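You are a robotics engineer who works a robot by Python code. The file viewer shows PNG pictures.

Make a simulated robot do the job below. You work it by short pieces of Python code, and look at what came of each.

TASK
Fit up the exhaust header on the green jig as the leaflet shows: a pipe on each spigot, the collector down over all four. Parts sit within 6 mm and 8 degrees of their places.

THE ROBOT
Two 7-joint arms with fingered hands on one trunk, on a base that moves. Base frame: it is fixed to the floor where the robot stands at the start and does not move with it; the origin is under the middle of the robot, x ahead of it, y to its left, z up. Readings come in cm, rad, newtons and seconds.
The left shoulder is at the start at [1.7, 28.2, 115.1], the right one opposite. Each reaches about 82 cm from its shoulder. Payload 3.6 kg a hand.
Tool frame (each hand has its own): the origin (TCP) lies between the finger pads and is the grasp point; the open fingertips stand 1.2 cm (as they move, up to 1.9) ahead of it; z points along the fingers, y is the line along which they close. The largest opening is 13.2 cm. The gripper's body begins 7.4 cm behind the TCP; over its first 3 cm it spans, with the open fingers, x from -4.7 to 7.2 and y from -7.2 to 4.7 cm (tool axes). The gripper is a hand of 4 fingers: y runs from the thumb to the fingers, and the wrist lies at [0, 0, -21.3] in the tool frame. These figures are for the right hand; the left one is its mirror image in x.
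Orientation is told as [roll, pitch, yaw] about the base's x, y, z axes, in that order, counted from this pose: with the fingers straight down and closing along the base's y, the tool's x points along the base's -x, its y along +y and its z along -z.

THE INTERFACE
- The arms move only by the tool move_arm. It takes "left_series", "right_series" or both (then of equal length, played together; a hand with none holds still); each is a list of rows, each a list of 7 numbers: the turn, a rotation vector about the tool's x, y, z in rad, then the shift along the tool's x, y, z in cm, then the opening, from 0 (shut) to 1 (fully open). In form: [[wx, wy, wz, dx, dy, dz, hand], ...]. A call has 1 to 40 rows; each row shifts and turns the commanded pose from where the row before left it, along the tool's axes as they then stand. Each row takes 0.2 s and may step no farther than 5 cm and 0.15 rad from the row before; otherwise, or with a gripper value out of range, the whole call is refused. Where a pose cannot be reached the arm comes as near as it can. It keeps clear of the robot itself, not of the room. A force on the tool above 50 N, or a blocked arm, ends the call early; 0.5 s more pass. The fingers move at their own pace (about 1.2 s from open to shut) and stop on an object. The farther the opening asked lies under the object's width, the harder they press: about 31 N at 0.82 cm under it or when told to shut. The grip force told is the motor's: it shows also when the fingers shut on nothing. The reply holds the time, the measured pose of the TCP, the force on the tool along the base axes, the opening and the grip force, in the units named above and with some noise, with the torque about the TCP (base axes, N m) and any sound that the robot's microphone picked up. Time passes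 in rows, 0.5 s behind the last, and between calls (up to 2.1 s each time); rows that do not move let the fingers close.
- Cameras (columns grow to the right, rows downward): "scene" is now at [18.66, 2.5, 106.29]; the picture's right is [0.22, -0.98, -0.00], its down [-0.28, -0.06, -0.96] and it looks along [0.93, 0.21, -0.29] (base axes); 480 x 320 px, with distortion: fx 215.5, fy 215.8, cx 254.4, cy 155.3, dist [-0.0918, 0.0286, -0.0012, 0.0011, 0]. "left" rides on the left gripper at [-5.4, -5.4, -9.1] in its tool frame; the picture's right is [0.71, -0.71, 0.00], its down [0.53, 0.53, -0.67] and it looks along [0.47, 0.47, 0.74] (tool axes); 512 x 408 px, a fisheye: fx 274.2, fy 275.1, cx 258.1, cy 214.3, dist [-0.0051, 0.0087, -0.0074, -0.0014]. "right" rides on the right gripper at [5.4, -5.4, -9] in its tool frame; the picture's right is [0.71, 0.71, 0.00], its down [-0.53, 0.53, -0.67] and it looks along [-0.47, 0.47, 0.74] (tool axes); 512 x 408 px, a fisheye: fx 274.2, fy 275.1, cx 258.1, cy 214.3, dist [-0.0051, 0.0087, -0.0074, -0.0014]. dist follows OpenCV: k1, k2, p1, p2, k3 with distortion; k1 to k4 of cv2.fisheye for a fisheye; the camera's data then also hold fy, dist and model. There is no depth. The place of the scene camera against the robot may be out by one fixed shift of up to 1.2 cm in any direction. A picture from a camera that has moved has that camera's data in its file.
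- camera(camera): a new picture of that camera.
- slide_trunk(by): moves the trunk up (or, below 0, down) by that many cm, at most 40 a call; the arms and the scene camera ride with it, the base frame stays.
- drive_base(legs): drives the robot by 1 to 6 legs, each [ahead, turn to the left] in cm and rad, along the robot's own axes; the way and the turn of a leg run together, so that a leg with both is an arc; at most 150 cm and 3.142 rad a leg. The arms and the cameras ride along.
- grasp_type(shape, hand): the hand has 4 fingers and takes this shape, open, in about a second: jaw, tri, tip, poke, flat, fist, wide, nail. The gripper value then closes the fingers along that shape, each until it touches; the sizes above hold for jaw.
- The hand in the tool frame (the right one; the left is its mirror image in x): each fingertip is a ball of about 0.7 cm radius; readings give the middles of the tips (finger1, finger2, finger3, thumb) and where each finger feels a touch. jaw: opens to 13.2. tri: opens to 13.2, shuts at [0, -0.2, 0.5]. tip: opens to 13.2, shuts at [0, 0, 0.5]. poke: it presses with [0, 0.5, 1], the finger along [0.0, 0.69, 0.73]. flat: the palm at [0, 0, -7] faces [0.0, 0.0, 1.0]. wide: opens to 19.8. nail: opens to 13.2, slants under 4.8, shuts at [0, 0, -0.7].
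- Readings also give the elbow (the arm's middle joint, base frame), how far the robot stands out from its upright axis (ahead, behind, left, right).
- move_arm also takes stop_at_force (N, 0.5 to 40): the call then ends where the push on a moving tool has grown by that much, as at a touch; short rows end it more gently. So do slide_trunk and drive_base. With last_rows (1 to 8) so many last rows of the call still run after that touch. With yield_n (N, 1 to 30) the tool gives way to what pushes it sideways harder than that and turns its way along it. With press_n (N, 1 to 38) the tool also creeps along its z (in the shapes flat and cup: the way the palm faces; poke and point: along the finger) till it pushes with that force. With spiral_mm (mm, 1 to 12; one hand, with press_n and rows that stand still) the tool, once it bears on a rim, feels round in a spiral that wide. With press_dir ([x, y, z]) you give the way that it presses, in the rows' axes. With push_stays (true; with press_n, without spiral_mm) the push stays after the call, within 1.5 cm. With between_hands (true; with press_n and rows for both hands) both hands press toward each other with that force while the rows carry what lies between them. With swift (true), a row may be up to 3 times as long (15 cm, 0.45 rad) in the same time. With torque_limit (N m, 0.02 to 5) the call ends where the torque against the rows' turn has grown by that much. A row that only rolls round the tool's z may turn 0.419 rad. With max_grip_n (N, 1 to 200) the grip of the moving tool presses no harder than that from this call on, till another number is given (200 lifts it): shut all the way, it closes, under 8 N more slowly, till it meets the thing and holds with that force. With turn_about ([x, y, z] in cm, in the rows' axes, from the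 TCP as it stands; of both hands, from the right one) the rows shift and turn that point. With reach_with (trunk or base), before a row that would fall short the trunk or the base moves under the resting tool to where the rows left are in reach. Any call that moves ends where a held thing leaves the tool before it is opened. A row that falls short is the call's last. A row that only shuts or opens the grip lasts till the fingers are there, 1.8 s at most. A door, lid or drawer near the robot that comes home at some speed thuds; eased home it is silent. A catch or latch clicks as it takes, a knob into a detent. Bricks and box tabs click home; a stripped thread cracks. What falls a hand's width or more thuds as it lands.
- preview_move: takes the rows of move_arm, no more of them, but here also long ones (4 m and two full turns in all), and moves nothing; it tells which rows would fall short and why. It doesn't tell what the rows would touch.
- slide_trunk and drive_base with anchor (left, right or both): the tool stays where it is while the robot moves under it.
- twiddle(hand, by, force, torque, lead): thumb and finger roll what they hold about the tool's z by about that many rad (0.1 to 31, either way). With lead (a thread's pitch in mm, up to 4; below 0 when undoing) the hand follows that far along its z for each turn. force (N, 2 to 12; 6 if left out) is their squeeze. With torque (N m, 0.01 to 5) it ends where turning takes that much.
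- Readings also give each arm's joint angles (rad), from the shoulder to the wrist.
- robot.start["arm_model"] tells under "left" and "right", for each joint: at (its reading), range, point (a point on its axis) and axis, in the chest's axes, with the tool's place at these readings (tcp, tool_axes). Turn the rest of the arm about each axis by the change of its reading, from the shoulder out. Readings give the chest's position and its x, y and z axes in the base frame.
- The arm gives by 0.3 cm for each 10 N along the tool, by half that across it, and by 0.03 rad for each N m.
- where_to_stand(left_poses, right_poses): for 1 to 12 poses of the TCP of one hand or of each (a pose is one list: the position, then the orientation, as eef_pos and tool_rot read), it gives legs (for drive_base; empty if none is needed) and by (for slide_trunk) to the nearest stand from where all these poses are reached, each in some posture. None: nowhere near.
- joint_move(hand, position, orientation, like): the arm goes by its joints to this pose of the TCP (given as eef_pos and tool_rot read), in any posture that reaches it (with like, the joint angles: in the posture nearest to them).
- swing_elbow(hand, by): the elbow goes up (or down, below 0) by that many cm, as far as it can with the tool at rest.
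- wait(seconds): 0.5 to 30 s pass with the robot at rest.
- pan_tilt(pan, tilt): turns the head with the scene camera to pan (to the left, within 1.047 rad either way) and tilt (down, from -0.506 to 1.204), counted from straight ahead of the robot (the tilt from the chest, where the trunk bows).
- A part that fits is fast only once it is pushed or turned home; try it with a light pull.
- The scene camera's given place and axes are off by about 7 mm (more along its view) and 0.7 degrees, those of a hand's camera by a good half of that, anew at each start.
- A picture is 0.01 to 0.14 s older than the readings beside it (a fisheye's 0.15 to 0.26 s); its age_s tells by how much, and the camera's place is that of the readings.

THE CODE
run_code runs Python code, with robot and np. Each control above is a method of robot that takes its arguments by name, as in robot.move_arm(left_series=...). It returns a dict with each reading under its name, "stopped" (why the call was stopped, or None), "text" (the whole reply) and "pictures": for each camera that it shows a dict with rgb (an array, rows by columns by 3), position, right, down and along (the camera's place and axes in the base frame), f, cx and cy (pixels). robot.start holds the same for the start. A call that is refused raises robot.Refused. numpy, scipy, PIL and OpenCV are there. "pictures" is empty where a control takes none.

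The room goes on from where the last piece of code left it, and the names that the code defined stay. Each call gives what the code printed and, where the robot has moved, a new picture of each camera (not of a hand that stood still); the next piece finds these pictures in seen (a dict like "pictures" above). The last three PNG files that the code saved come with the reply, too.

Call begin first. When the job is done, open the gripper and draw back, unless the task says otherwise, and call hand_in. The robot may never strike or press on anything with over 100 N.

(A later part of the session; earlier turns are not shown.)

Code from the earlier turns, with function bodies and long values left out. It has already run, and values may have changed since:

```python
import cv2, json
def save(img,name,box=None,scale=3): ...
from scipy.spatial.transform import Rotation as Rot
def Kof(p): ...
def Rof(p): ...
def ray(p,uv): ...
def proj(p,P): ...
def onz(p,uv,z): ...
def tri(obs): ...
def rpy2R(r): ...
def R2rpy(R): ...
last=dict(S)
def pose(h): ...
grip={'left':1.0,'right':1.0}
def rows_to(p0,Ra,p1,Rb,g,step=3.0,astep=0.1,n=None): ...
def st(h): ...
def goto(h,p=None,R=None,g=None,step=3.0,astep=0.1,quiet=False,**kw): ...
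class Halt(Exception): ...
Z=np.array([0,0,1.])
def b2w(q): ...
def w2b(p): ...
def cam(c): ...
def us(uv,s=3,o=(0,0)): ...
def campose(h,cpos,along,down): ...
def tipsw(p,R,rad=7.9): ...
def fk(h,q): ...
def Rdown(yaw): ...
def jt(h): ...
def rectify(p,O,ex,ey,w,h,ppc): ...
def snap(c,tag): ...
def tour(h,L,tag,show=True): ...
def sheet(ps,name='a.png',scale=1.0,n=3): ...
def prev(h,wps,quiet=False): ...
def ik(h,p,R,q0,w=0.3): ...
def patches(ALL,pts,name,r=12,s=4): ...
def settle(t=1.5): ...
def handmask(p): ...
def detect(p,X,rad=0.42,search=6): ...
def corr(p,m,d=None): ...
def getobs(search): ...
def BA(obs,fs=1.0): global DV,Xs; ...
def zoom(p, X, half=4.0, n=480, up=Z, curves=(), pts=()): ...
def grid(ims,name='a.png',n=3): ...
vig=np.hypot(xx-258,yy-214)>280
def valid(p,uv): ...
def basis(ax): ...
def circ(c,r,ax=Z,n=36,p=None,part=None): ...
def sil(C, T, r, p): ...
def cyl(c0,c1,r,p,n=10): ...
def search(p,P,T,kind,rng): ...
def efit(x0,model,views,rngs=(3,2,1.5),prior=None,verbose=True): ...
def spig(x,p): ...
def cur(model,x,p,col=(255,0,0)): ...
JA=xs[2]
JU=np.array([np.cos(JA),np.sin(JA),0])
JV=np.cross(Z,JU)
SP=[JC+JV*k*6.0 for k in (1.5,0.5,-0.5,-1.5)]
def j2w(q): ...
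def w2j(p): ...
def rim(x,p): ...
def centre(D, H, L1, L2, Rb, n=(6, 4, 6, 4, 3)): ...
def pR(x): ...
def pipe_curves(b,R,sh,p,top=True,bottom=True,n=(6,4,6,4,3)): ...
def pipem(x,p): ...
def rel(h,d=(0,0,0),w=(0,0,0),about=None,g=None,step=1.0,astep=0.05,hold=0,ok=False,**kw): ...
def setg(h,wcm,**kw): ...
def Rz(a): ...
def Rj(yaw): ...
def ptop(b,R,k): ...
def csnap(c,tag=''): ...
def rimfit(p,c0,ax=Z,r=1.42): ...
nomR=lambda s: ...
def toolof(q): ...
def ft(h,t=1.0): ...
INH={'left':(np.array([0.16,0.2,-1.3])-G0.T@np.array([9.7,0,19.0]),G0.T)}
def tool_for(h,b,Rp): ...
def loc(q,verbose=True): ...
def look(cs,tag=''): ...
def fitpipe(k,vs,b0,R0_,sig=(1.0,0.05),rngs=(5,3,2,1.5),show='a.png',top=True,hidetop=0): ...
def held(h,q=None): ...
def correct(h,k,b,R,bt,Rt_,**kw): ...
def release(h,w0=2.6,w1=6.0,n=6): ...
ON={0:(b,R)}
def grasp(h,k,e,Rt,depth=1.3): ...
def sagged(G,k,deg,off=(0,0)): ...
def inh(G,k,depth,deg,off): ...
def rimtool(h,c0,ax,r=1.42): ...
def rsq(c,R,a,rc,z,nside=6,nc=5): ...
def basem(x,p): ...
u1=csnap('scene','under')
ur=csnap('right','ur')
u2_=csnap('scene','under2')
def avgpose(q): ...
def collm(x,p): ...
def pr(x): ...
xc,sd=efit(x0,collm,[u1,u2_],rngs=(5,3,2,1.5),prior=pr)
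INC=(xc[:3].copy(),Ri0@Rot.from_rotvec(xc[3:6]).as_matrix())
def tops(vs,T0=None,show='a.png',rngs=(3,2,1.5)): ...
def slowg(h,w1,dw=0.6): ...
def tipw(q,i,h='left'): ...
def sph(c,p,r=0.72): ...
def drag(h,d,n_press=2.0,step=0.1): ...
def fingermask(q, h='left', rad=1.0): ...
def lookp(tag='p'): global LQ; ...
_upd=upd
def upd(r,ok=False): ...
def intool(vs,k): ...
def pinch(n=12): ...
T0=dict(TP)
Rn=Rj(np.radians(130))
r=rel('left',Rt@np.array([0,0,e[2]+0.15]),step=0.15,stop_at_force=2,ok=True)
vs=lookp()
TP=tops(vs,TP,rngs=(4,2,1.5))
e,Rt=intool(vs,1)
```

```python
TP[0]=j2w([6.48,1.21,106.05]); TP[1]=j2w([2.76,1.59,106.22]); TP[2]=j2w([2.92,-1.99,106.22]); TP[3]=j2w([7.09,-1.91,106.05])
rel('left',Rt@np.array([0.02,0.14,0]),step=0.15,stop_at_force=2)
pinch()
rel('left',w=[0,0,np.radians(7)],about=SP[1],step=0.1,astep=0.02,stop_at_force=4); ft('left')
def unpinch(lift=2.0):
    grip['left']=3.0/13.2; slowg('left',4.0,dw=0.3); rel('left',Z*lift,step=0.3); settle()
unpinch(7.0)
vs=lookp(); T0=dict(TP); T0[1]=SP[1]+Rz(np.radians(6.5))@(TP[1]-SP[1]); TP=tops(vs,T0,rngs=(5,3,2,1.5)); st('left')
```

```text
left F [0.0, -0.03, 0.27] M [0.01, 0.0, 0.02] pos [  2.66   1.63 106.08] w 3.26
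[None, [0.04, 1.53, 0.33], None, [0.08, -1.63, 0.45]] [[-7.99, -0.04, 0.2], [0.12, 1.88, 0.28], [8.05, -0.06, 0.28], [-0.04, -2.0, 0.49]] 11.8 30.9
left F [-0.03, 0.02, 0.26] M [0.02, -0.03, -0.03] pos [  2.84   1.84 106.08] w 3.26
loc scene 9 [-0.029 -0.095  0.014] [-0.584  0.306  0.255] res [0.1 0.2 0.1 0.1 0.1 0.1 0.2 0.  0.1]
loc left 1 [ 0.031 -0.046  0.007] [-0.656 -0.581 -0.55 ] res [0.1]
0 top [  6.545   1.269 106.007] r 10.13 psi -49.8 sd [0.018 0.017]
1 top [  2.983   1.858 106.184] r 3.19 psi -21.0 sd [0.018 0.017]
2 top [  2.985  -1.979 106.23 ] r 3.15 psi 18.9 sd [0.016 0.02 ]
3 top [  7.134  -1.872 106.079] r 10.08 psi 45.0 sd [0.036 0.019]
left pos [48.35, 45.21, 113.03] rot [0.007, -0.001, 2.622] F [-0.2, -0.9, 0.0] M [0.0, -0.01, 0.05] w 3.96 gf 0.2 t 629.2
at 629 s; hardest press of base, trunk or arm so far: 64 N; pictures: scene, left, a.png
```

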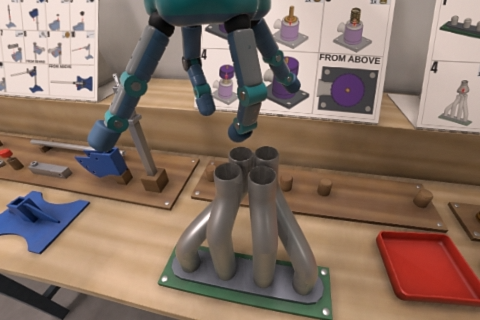

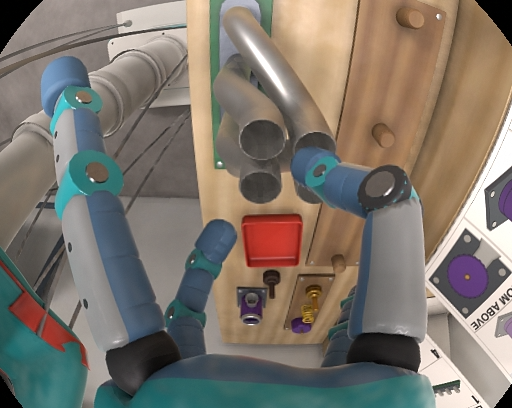

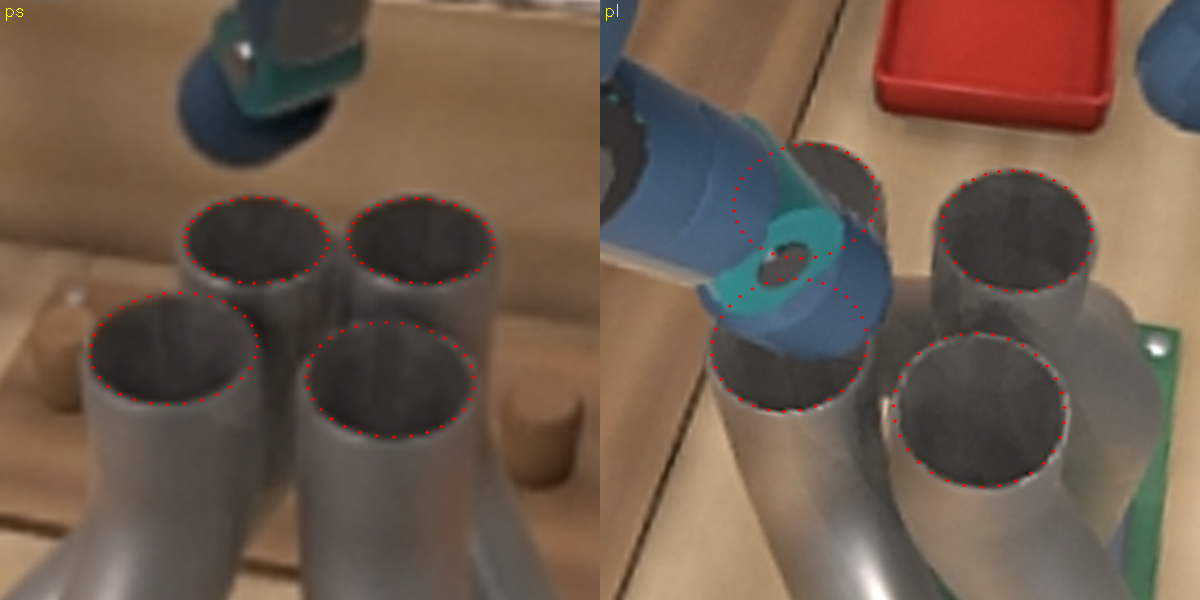

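```python
TP={k:TP[k]-0.04*JU for k in TP}
slowg('left',13.2,dw=1.5); settle(1.0); print(last['left_fingertips'])
dd=TP[0]-TP[2]; dd[2]=0; dL=dd/np.linalg.norm(dd); ang=np.degrees(np.arctan2(dL@JV,dL@JU)); print(ang,np.linalg.norm(dd))
hole=(TP[0]+TP[2])/2; hole[2]=0
Rn=Rj(np.radians(ang+90)); ftip=np.array(last['left_fingertips'][1])
pt_=hole+Z*107.8-Rn@ftip
r=prev('left',[(pt_+Z*3,Rn),(pt_-Z*2,Rn)]); assert 'short' not in r['text']
goto('left',pt_+Z*3,Rn,step=1.0,quiet=True); goto('left',pt_,Rn,step=0.5,stop_at_force=3); settle()
vs=look(['scene','left'],'n'); tw=tipw(vs[1],1); print('tip',w2j(tw),'hole',w2j(hole))
grid([zoom(p,j2w([4.8,0,106.6]),half=5.5,n=600,curves=[(sph(tw,p),(255,0,0))]+[(circ(TP[k],1.41)[0],(0,255,0)) for k in range(4)]) for p in vs],n=2)
```

```text
[[-9.52, 0.01, -0.87], [0.06, 7.27, 0.44], [9.0, -0.01, -0.37], [0.01, -7.16, 0.52]]
42.37298467414084 4.818674267090756
every row is in reach
left pos [54.74, 49.77, 108.19] rot [0.003, 0.001, 2.54] F [-0.2, -0.2, -0.6] M [-0.02, -0.04, -0.01] w 13.2 gf 0.1 t 639.1
  err [-0.05   0.139 -0.05 ] 0.0048
loc scene 10 [-0.024 -0.127  0.019] [-0.138  0.614  0.716] res [0.1 0.2 0.2 0.1 0.1 0.1 0.1 0.  0.3 0.2]
loc left 6 [0.011 0.1   0.02 ] [-0.585 -0.555  1.025] res [0.  0.1 0.1 0.1 0.  0.1]
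tip [  4.68   -0.215 107.82 ] hole [ 4.725 -0.355  0.   ]
at 641 s; hardest press of base, trunk or arm so far: 64 N; pictures: scene, left, a.png
```

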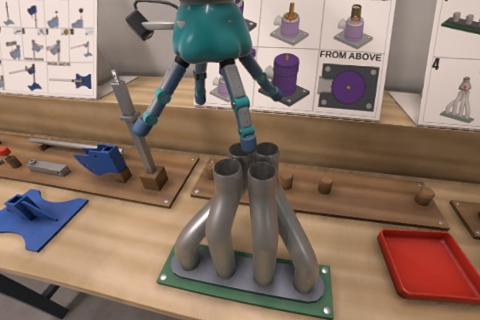

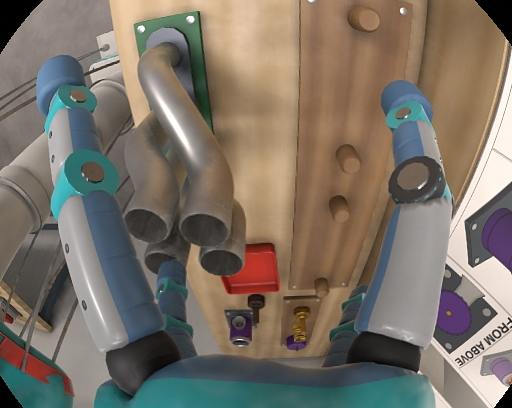

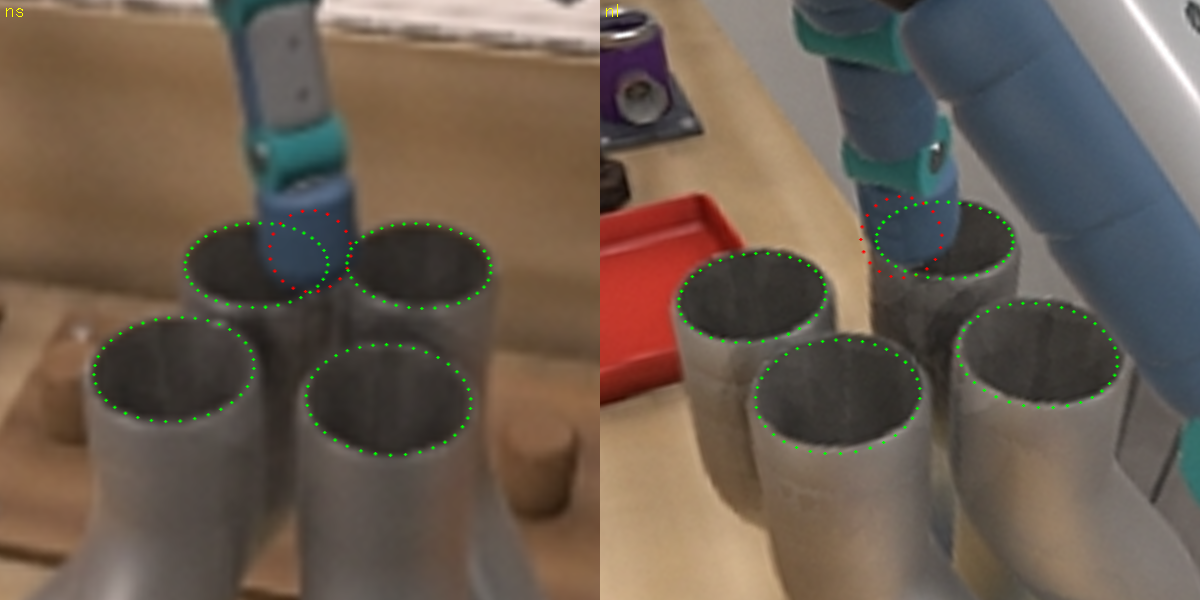

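```python
d=hole+dL*0.15-tw; rel('left',[d[0],d[1],106.7-tw[2]],step=0.2,stop_at_force=2)
r=rel('left',dL*0.25-Z*1.1,step=0.08,stop_at_force=3,ok=True); ft('left'); print(last.get('left_touch'),last['left_fingertips'][1])
vs=look(['scene','left'],'n'); vs[1]['mask']=vig; tw=tipw(vs[1],1); print('tip',w2j(tw))
T0=dict(TP); T0[0]=TP[0]+0.2*dL; T0=tops(vs,T0,rngs=(7,4,2,1.5))
```

```text
left F [0.01, 0.07, -0.14] M [0.0, 0.01, 0.01] pos [ 10.41   4.74 106.19] w 13.2
None [0.06, 7.27, 0.44]
loc scene 10 [-0.024 -0.129  0.016] [-0.187  0.583  0.76 ] res [0.1 0.2 0.2 0.1 0.1 0.1 0.1 0.  0.3 0.3]
loc left 6 [0.01  0.028 0.013] [-0.392 -0.328  1.364] res [0.  0.  0.2 0.1 0.  0. ]
tip [  5.052  -0.137 105.761]
0 top [  6.679   1.347 106.067] r 10.16 psi -48.9 sd [0.015 0.023]
1 top [  2.896   1.809 106.245] r 3.13 psi -22.4 sd [0.022 0.021]
2 top [  2.923  -1.943 106.286] r 3.11 psi 19.9 sd [0.029 0.024]
3 top [  7.093  -1.898 106.133] r 10.04 psi 45.0 sd [0.012 0.021]
at 647 s; hardest press of base, trunk or arm so far: 64 N; pictures: scene, left, a.png
```

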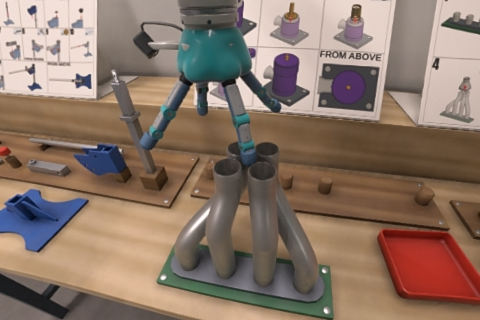

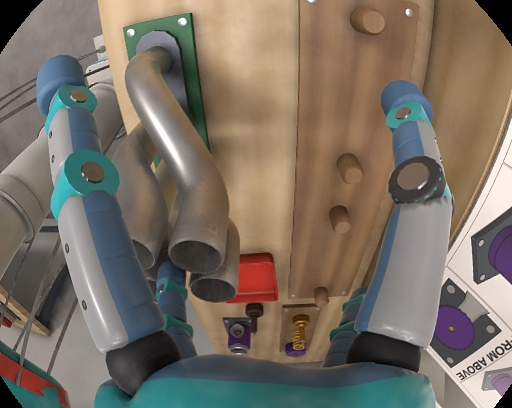

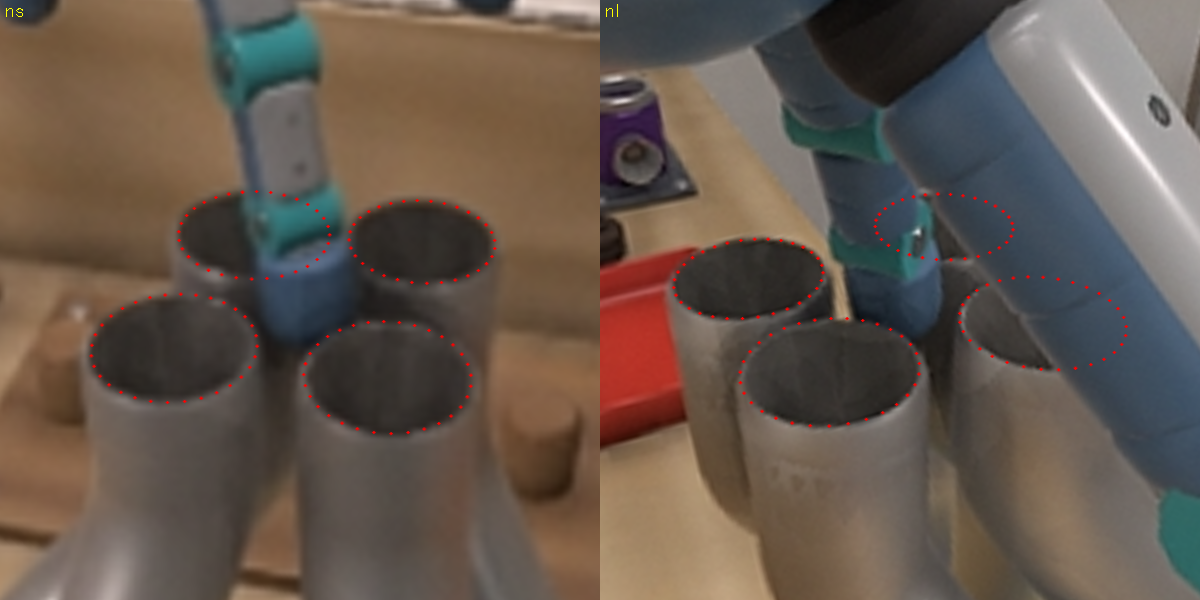

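```python
r=rel('left',dL*0.7-Z*0.15,step=0.08,stop_at_force=4,ok=True); ft('left'); print(last.get('left_touch'),last['left_fingertips'][1])
vs=look(['scene','left'],'n'); vs[1]['mask']=vig; tw=tipw(vs[1],1); print('tip',w2j(tw))
T0[0]=T0[0]+0.5*dL; T0=tops(vs,T0,rngs=(8,5,3,1.5),show='b.png')
rel('left',-dL*0.5,step=0.05); ft('left')
vs=look(['scene','left'],'n'); vs[1]['mask']=vig; tw=tipw(vs[1],1); print('tip',w2j(tw))
T0[0]=T0[0]-0.15*dL; T0=tops(vs,T0,rngs=(8,5,3,1.5))
```

```text
left F [0.11, -0.12, 0.21] M [0.0, -0.05, 0.01] pos [ 10.77   5.33 105.8 ] w 13.2
None [0.06, 7.27, 0.44]
loc scene 10 [-0.022 -0.128  0.018] [-0.188  0.658  0.732] res [0.1 0.2 0.2 0.1 0.1 0.1 0.1 0.  0.3 0.2]
loc left 6 [-0.035 -0.093 -0.051] [0.115 1.049 0.793] res [0.  0.1 0.1 0.  0.1 0.1]
tip [  5.49    0.43  105.427]
0 top [  7.23    1.944 106.079] r 10.1 psi -44.3 sd [0.016 0.027]
1 top [  2.919   1.818 106.236] r 3.15 psi -22.0 sd [0.019 0.028]
2 top [  2.994  -1.973 106.174] r 3.16 psi 18.9 sd [0.031 0.019]
3 top [  7.109  -1.889 106.123] r 10.05 psi 45.0 sd [0.015 0.02 ]
left F [0.04, 0.08, 0.06] M [0.03, 0.01, 0.04] pos [ 10.46   5.   105.73] w 13.2
loc scene 10 [-0.02  -0.129  0.016] [-0.224  0.613  0.781] res [0.1 0.2 0.2 0.1 0.1 0.1 0.1 0.  0.3 0.2]
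loc left 6 [ 0.025 -0.014  0.04 ] [-1.002 -0.63   1.91 ] res [0.1 0.  0.2 0.2 0.1 0. ]
tip [  5.155   0.088 105.427]
0 top [  7.209   1.931 106.076] r 10.1 psi -44.4 sd [0.016 0.027]
1 top [  2.902   1.809 106.247] r 3.14 psi -22.3 sd [0.023 0.021]
2 top [  3.022  -1.946 106.208] r 3.2 psi 19.2 sd [0.03  0.033]
3 top [  7.103  -1.899 106.129] r 10.04 psi 45.0 sd [0.012 0.019]
at 654 s; hardest press of base, trunk or arm so far: 64 N; pictures: scene, b.png, a.png
```

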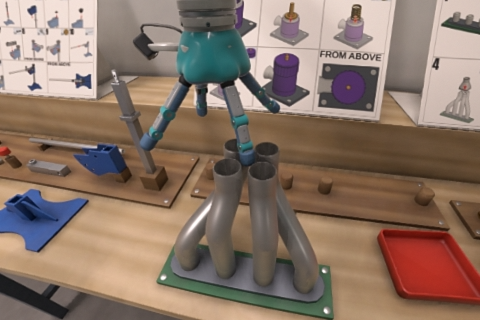

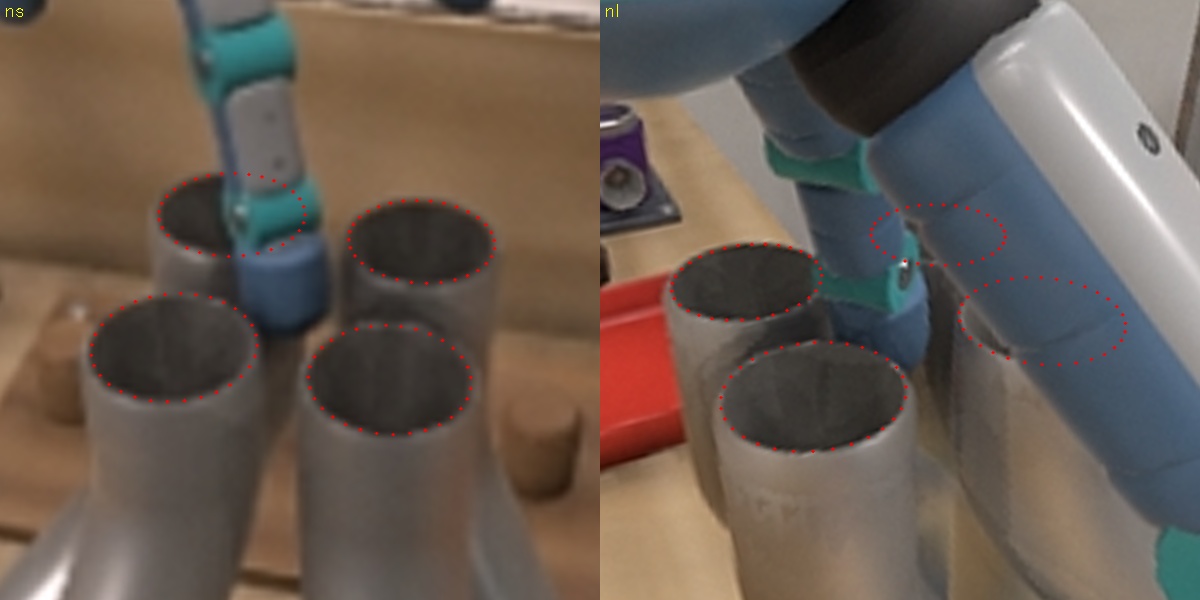

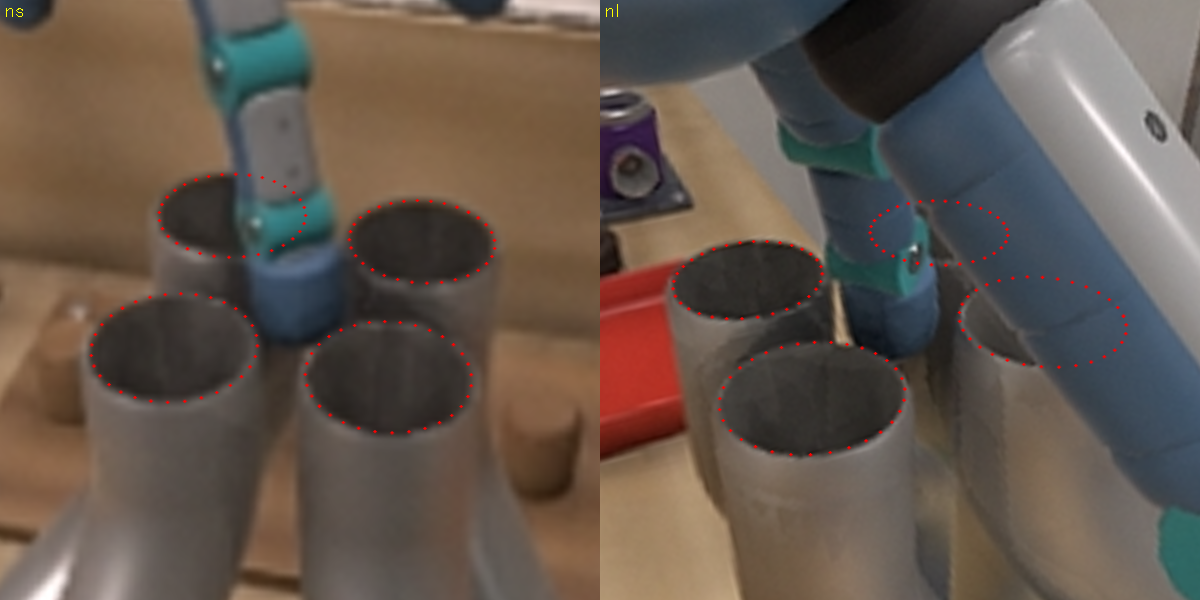

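```python
rel('left',Z*2.5,step=0.25,stop_at_force=3); rel('left',Z*7,step=1.5)
upd(robot.grasp_type(shape='jaw',hand='left')); grip['left']=1.0
goto('left',j2w([5,4,116]),Rj(np.radians(135)),quiet=True); settle()
vs=look(['scene','left'],'m'); TP=tops(vs,T0,rngs=(4,2,1.5))
pOL,ROL=campose('left',b2w([59,56,108]),b2w([0.0,-1,-0.28]),Z); print(w2b(pOL)); print(tipsw(pOL,ROL))
wpl=[(b2w([59,48,117]),Rdown(2.35)),(pOL+Z*8,ROL),(pOL,ROL)]
r=prev('left',wpl); assert 'short' not in r['text']
for p,R in wpl: goto('left',p,R,quiet=True,step=2)
jt('left')
```

```text
loc scene 10 [-0.021 -0.127  0.024] [-0.106  0.567  0.723] res [0.1 0.2 0.2 0.1 0.1 0.2 0.1 0.1 0.1 0.2]
loc left 7 [0.002 0.006 0.016] [-0.954 -0.559  0.419] res [0.  0.2 0.  0.1 0.1 0.1 0.1]
0 top [  7.265   1.987 106.062] r 10.1 psi -44.0 sd [0.021 0.018]
1 top [  2.873   1.863 106.235] r 3.09 psi -21.6 sd [0.013 0.014]
2 top [  2.927  -2.023 106.276] r 3.09 psi 18.5 sd [0.016 0.016]
3 top [  7.104  -1.909 106.127] r 10.04 psi 44.9 sd [0.019 0.017]
[ 58.996  44.68  104.448]
[[ 64.583  39.324 106.433]
 [ 53.411  39.325 106.443]
 [ 53.406  48.746 100.438]
 [ 64.579  48.745 100.428]]
every row is in reach
left q [1.541, 1.265, -1.998, 2.14, -1.197, 0.45, 1.518] elbow(b) [ 47.022  75.745 140.35 ] tcp(b) [ 59.019  44.714 104.59 ]
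at 666 s; hardest press of base, trunk or arm so far: 64 N; pictures: scene, left, a.png
```

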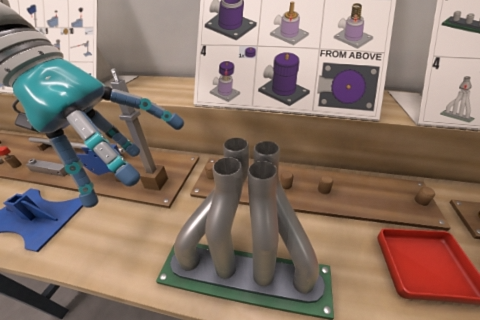

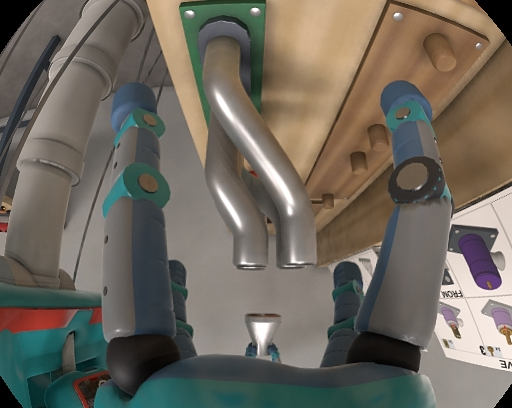

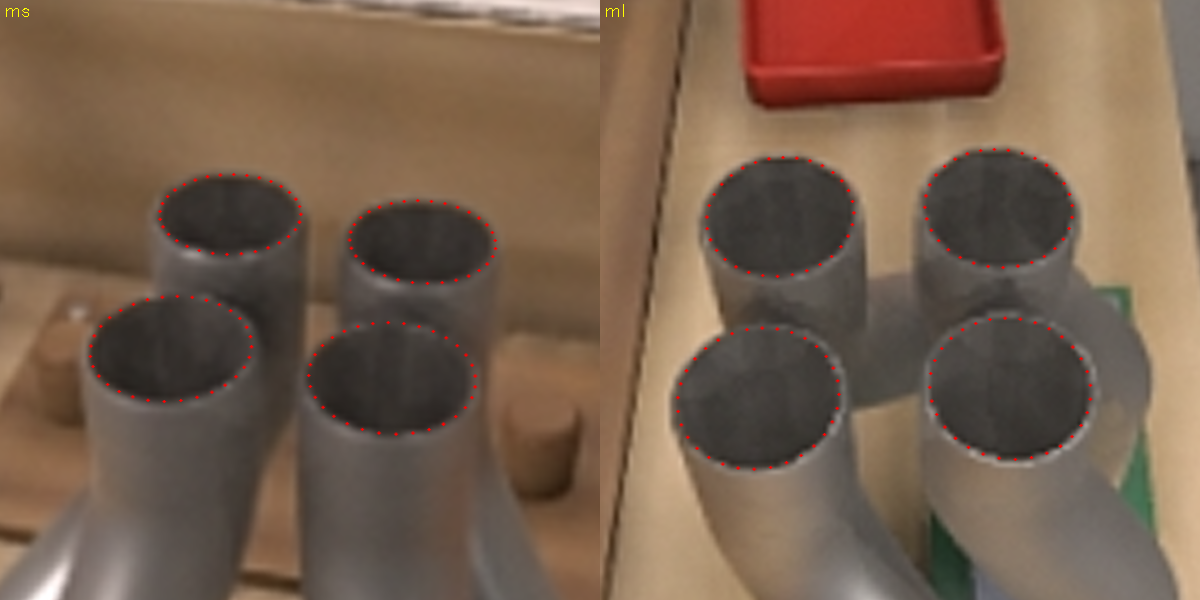

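```python
INH['right']=INC
p,R=tool_for('right',j2w([4.85,-0.06,108.3]),Rz(JA))
wpr=[(p+Z*6-JV*10,R),(p+Z*4,R),(p,R)]
r=prev('right',wpr); assert 'short' not in r['text']
for pp,RR in wpr[:2]: goto('right',pp,RR,quiet=True,step=2.0)
goto('right',p,R,step=0.7,stop_at_force=3); jt('right'); upd(robot.pan_tilt(pan=0.25,tilt=0.6)); settle()
def coll_curves(c,R,sh,p):
    a,rc,z0,hb,rn,hn,H=sh; cam=R.T@(p['position']-c); out=[]
    ph=np.linspace(0,2*np.pi,721)[:-1]+1e-4; n=np.c_[np.cos(ph),np.sin(ph),0*ph]; t=np.c_[-n[:,1],n[:,0],0*ph]
    S1=np.sign(n)*(a-rc)+rc*n
    def edge(P1,P2,m,f0=0.15,f1=0.85):
        N=np.cross(t,P2-P1); f=(N*(cam-P1)).sum(1)/np.linalg.norm(N,axis=1); Ps=[];Ts=[]
        for sg in(1,-1):
            i=np.where((sg*f>0)&(sg*np.roll(f,-1)<=0))[0]
            if len(i)==0: Ps.append(np.full((m,3),np.nan)); Ts.append(np.ones((m,3))); continue
            i=i[0]; j=(i+1)%len(f); w=f[i]/(f[i]-f[j]); A=P1[i]*(1-w)+P1[j]*w; Bq=P2[i]*(1-w)+P2[j]*w
            Ps.append(A+np.linspace(f0,f1,m)[:,None]*(Bq-A)); Ts.append(np.tile((Bq-A)/np.linalg.norm(Bq-A),(m,1)))
        return c+np.vstack(Ps)@R.T,np.vstack(Ts)@R.T,'edge'
    if p['cam']!='right':
        out.append(edge(S1+Z*z0,S1+Z*hb,4)); out.append(edge(S1+Z*hb,rn*n+Z*hn,8))
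    P,T,N=rsq(np.zeros(3),np.eye(3),a,rc,0,8,3); d=p['dirn']; m=(N@d)>0.25
    if p['cam']=='right': out.append((c+(P[m]+Z*hb)@R.T,T[m]@R.T,'edge')); out.append(circ(c+R[:,2]*H,rn-0.05,R[:,2],n=24)+('ridge',))
    else: out.append((c+(P[m]+Z*z0)@R.T,T[m]@R.T,'edge'))
    return out
def setdir(p,c,R):
    d=R.T@(p['position']-c); d[2]=0; p['dirn']=d/np.linalg.norm(d)
def cpose(p): tp,Rt=p['T']; return tp+Rt@INC[0],Rt@INC[1]
ur['T']=toolof(ur); ur['mask']=vig
mk=np.zeros((408,512),np.uint8)
cv2.fillPoly(mk,[np.array([(100,340),(104,195),(135,160),(215,145),(238,165),(215,190),(205,260),(200,350)]),np.array([(286,165),(310,142),(350,148),(415,200),(425,345),(320,350),(322,230),(305,190)])],1); MASK_C=(mk>0)|vig
ur['mask']=MASK_C
for q in (u1,u2_,ur): setdir(q,*cpose(q))
shm=lambda x,p: coll_curves(*cpose(p),x,p)
s0_=np.array([3.95,2.05,0.12,1.3,2.25,5.4,8.3])
CSH,sd=efit(s0_,shm,[u1,u2_,ur],rngs=(3,2,1.5),prior=lambda x:(x-s0_)*0.5); print(CSH,sd)
grid([zoom(q,cpose(q)[0]+Z*3,half=7,curves=cur(shm,CSH,q)) for q in (u1,u2_,ur)])
```

```text
every row is in reach
right pos [50.74, 43.85, 115.47] rot [-0.007, -0.004, -2.09] F [0.0, -0.6, -3.0] M [-0.07, 0.0, 0.01] w 3.92 gf 31.1 t 673.2
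  err [-0.019 -0.048 -0.049] 0.0073
right q [1.836, 0.33, -1.51, 1.611, -1.306, 1.323, -0.756] elbow(b) [ 58.529   1.398 143.06 ] tcp(b) [ 60.131  29.693 115.47 ]
n 95 med 0.124
[3.973 2.056 0.169 1.188 2.249 5.037 8.496] [0.015 0.076 0.011 0.053 0.014 0.084 0.019]
at 676 s; hardest press of base, trunk or arm so far: 64 N; pictures: scene, right, a.png
```

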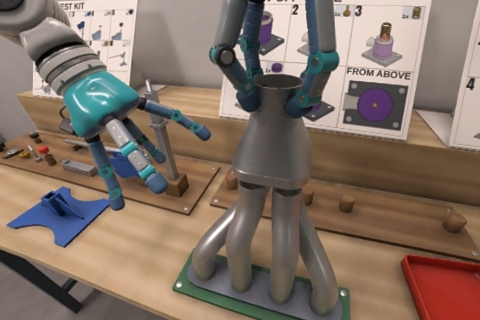

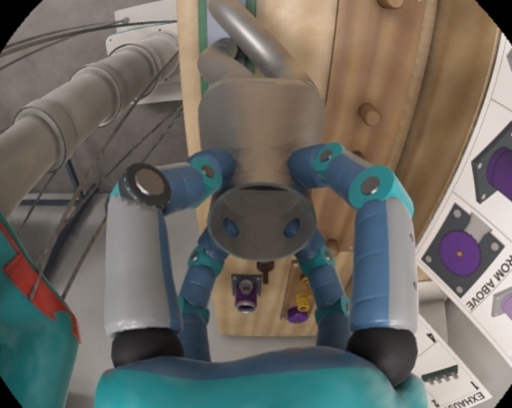

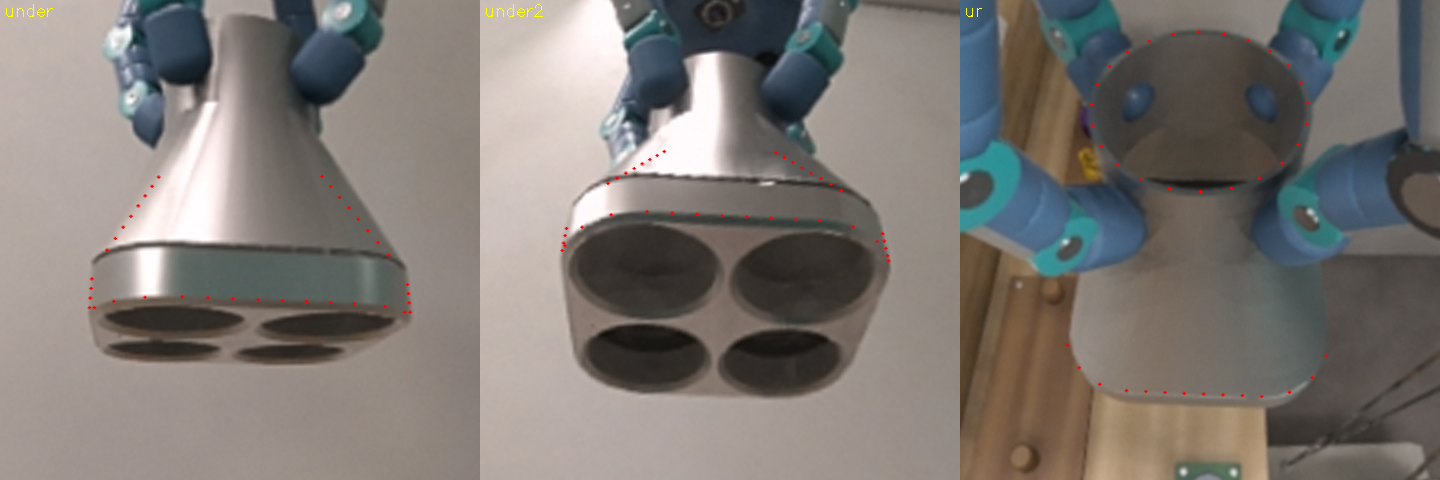

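```python
_cc=coll_curves
def coll_curves(c,R,sh,p):
    out=_cc(c,R,sh,p)
    if p['cam']=='right': out[0]=(out[0][0]+R[:,2]*(sh[2]-sh[3]),out[0][1],'edge')
    return out
s0_=np.array([3.97,2.05,0.17,1.5,2.25,5.8,8.5])
CSH,sd=efit(s0_,shm,[u1,u2_,ur],rngs=(3,2,1.5),prior=lambda x:(x-s0_)*np.array([.5,.5,.5,.5,5,.5,.5])); print(CSH,sd)
grid([zoom(q,cpose(q)[0]+Z*3,half=7,curves=cur(shm,CSH,q)) for q in (u1,u2_,ur)],'b.png')
def lookc():
    vs=look(['scene','left','right'],'c'); vs[2]['mask']=MASK_C; return vs
def fitcoll(vs,c0,R0_,rngs=(4,2,1.5),show='a.png'):
    for q in vs: setdir(q,c0,R0_)
    m=lambda x,p: coll_curves(c0+x[:3],Rot.from_rotvec(x[3:]).as_matrix()@R0_,CSH,p)
    x,sd=efit(np.zeros(6),m,vs,rngs=rngs,prior=lambda x:np.r_[x[:3]/0.5,x[3:]/0.02]*0.3)
    c=c0+x[:3]; R=Rot.from_rotvec(x[3:]).as_matrix()@R0_
    print('coll',w2j(c),'lean',np.degrees([R[:,2]@JU,R[:,2]@JV]),'yaw',round(np.degrees(np.arctan2(R[:,0]@JV,R[:,0]@JU)),2),'sd',sd[:3],np.degrees(sd[3:]))
    if show:
        pc=lambda p:[(cyl(TP[k]-ON[k][1][:,2]*2.2,TP[k],1.6,p,6)[0],(0,255,0)) for k in range(4)]
        grid([zoom(p,c+Z*1.5,half=7,n=560,curves=cur(m,x,p)+pc(p)) for p in vs],show,n=len(vs))
    return c,R
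vs=lookc(); tp,Rt=avgpose(vs[2]); c,Rc=tp+Rt@INC[0],Rt@INC[1]; print('by hand',w2j(c))
c,Rc=fitcoll(vs,c,Rc)
```

```text
n 97 med 0.171
[4.038 2.308 0.121 1.415 2.243 6.403 8.503] [0.018 0.076 0.025 0.065 0.013 0.063 0.018]
loc scene 7 [-0.049 -0.138 -0.014] [-0.673  0.977  0.159] res [0.2 0.2 0.1 0.1 0.1 0.2 0.3]
loc left 6 [-0.034 -0.083 -0.085] [-1.647  0.358  2.482] res [0.1 0.2 0.2 0.5 0.3 0.2]
by hand [  4.778  -0.052 108.292]
n 63 med 0.203
coll [  4.85    0.041 108.423] lean [-0.243  0.72 ] yaw -0.33 sd [0.026 0.023 0.029] [0.229 0.209 0.977]
at 676 s; hardest press of base, trunk or arm so far: 64 N; pictures: b.png, a.png
```

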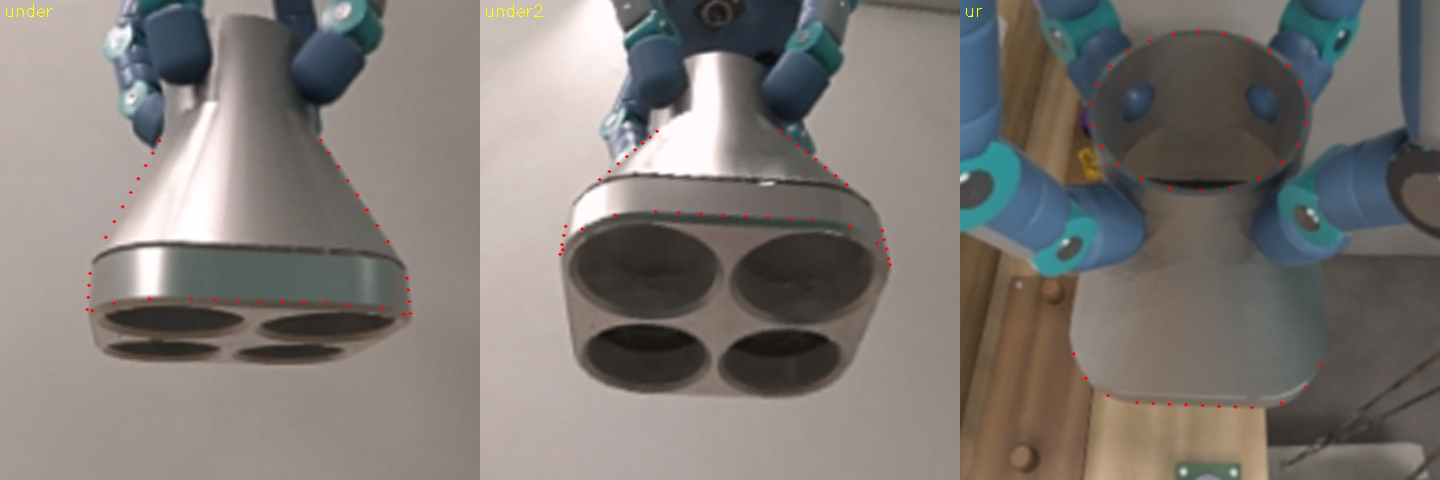

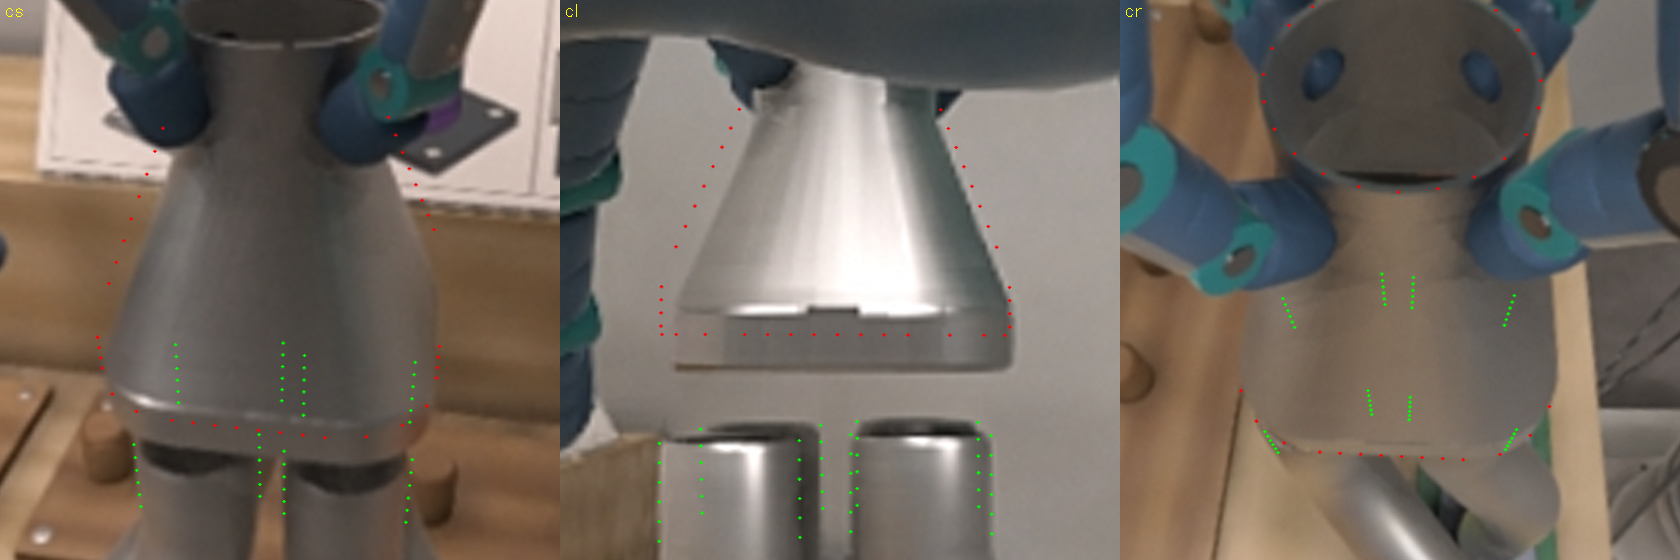

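```python
c0=j2w([4.72,0,107.6]); R0_=Rz(JA)
for q in vs: setdir(q,c0,R0_)
s0_=np.array([3.87,2.05,0.12,1.4,2.25,6.0,9.0])
m=lambda x,p: coll_curves(c0+x[:3],Rot.from_rotvec(x[3:6]).as_matrix()@R0_,x[6:],p)
x,sd=efit(np.r_[np.zeros(6),s0_],m,vs,rngs=(5,3,2,1.5),prior=lambda x:np.r_[x[:3]/0.5*.3,x[3:6]/0.02*.3,(x[6:]-s0_)*np.array([.5,.5,50,.5,5,.5,.5])])
CSH=x[6:].copy(); c=c0+x[:3]; Rc=Rot.from_rotvec(x[3:6]).as_matrix()@R0_; print(CSH,sd)
c,Rc=fitcoll(vs,c,Rc,rngs=(2,1.5))
tp,Rt=avgpose(vs[2]); INC=(Rt.T@(c-tp),Rt.T@Rc); print('in hand',INC[0])
# underside again: free position, known outline
q=u2_; cu,Ru=cpose(q); cu_old=q['T'][0]+q['T'][1]@xc[:3]
cu=q['position']+(cu_old-q['position'])*0.965; setdir(q,cu,Ru)
def um(x,p):
    cc=cu+x[:3]; R=Rot.from_rotvec(x[3:6]).as_matrix()@Ru; out=coll_curves(cc,R,CSH,p)
    for i in(-1,1):
        for j in(-1,1): out.append(circ(cc+R@np.array([i*x[6]/2,j*x[6]/2,0]),x[7],R[:,2],n=24)+('edge',))
    return out
xu,sd=efit(np.r_[np.zeros(6),3.7,1.76],um,[q],rngs=(3,2,1.5),prior=lambda x:np.r_[x[:3]*0.1,x[3:6]*5]); print(xu,sd)
grid([zoom(q,cu+Z*1,half=6,n=800,curves=cur(um,xu,q))],'b.png',n=1)
```

```text
n 118 med 0.2
[3.909 2.085 0.12  1.575 2.26  6.083 9.253] [0.023 0.026 0.035 0.009 0.005 0.014 0.024 0.106 0.01  0.099 0.035 0.105 0.056]
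n 111 med 0.212
coll [  4.685  -0.036 107.615] lean [0.674 0.705] yaw 0.91 sd [0.021 0.018 0.018] [0.226 0.212 0.651]
in hand [-0.033 -0.025  7.896]
n 128 med 0.121
[ 0.222  0.024  0.157  0.01  -0.001 -0.017  3.748  1.779] [0.036 0.01  0.029 0.004 0.003 0.005 0.018 0.009]
at 676 s; hardest press of base, trunk or arm so far: 64 N; pictures: a.png, b.png
```

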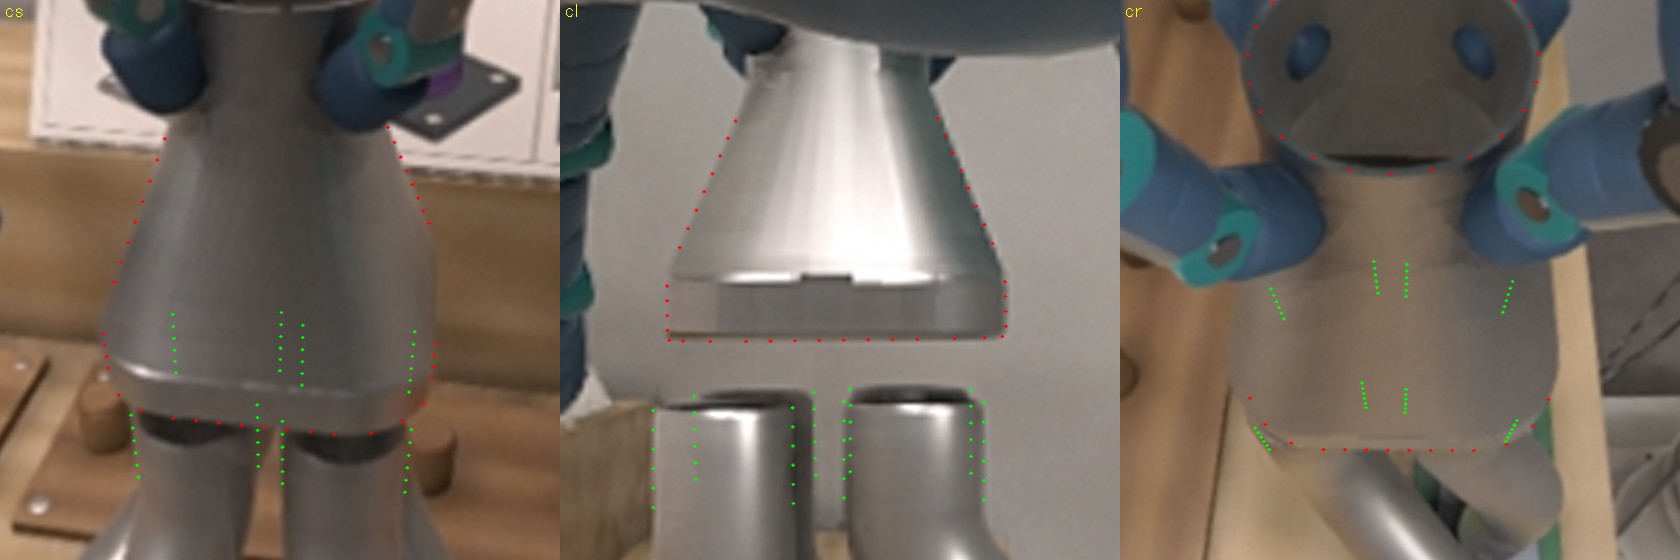

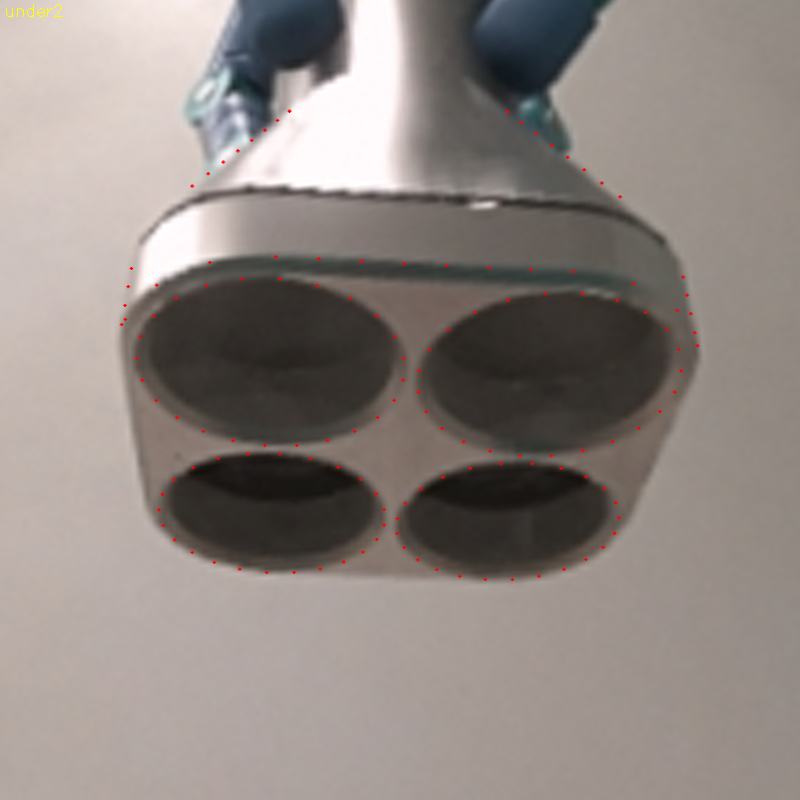

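```python
def Rcoll(lean_u,yaw): return Rot.from_rotvec(JV*np.radians(lean_u)).as_matrix()@Rz(JA+np.radians(yaw))
def movec(c,Rc,pos,lean,yaw,ok=False,**kw):
    ct=j2w(pos)-Z*0.12; Rt_=Rcoll(lean,yaw); w=Rot.from_matrix(Rt_@Rc.T).as_rotvec()
    r=rel('right',ct-c,w=w,about=c,step=kw.pop('step',0.1),astep=0.01,ok=ok,**kw); return ct,Rt_,r
c,Rc,r=movec(c,Rc,[4.82,-0.06,106.8],-2,0,stop_at_force=3); settle(); ft('right')
vs=lookc(); c,Rc=fitcoll(vs,c,Rc,rngs=(3,2,1.5))
```

```text
right F [0.15, 0.16, -2.85] M [0.01, -0.01, 0.04] pos [  4.44  -0.23 114.61] w 3.92
loc scene 7 [-0.054 -0.123 -0.007] [-1.092  1.063  0.337] res [0.1 0.2 0.1 0.3 0.  0.1 1.6]
loc left 6 [-0.033 -0.084 -0.082] [-1.563  0.449  2.525] res [0.1 0.2 0.2 0.5 0.3 0.2]
n 105 med 0.204
coll [  4.822  -0.031 106.832] lean [-2.074 -0.127] yaw -1.09 sd [0.021 0.017 0.016] [0.193 0.243 0.715]
at 681 s; hardest press of base, trunk or arm so far: 64 N; pictures: scene, right, a.png
```

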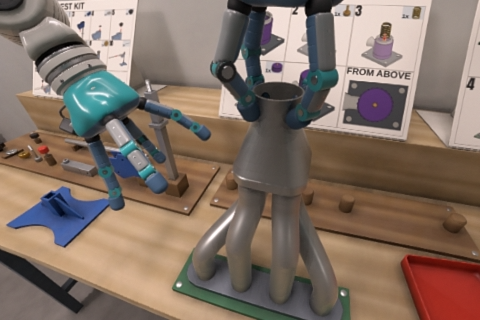

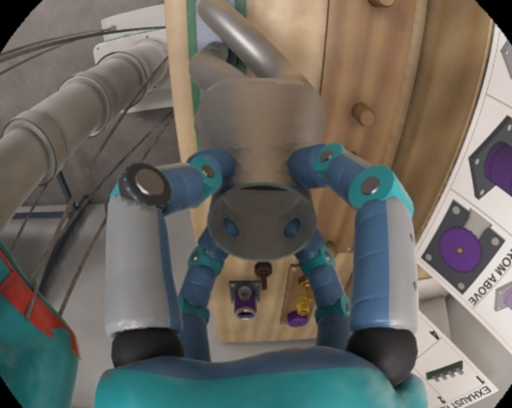

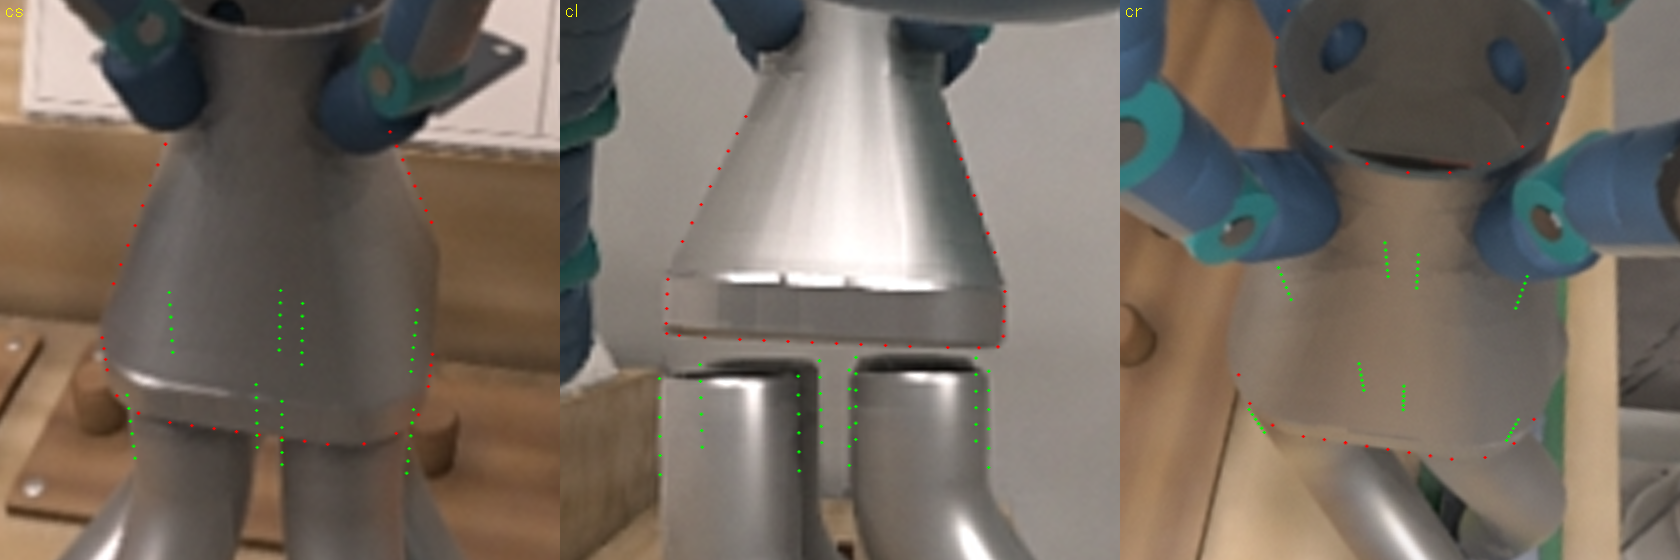

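```python
Rc=Rcoll(-2.07,-0.5)
c,Rc,r=movec(c,Rc,[4.82,-0.06,106.0],-2,0,ok=True,step=0.06,stop_at_force=2); ft('right',1.5)
vs=lookc(); c,Rc=fitcoll(vs,c,Rc,rngs=(4,2,1.5))
```

```text
right F [0.06, 0.22, -2.61] M [0.02, 0.01, -0.03] pos [  4.48  -0.14 113.61] w 3.92
loc scene 7 [-0.064 -0.141 -0.004] [-0.713  0.743  0.282] res [0.2 0.2 0.1 0.3 0.1 0.1 0.3]
loc left 6 [-0.031 -0.086 -0.085] [-1.505  0.407  2.248] res [0.1 0.2 0.2 0.6 0.3 0.2]
n 103 med 0.301
coll [  4.809  -0.006 105.85 ] lean [-1.425 -0.867] yaw -0.27 sd [0.03  0.029 0.021] [0.261 0.289 0.836]
at 686 s; hardest press of base, trunk or arm so far: 64 N; pictures: scene, right, a.png
```

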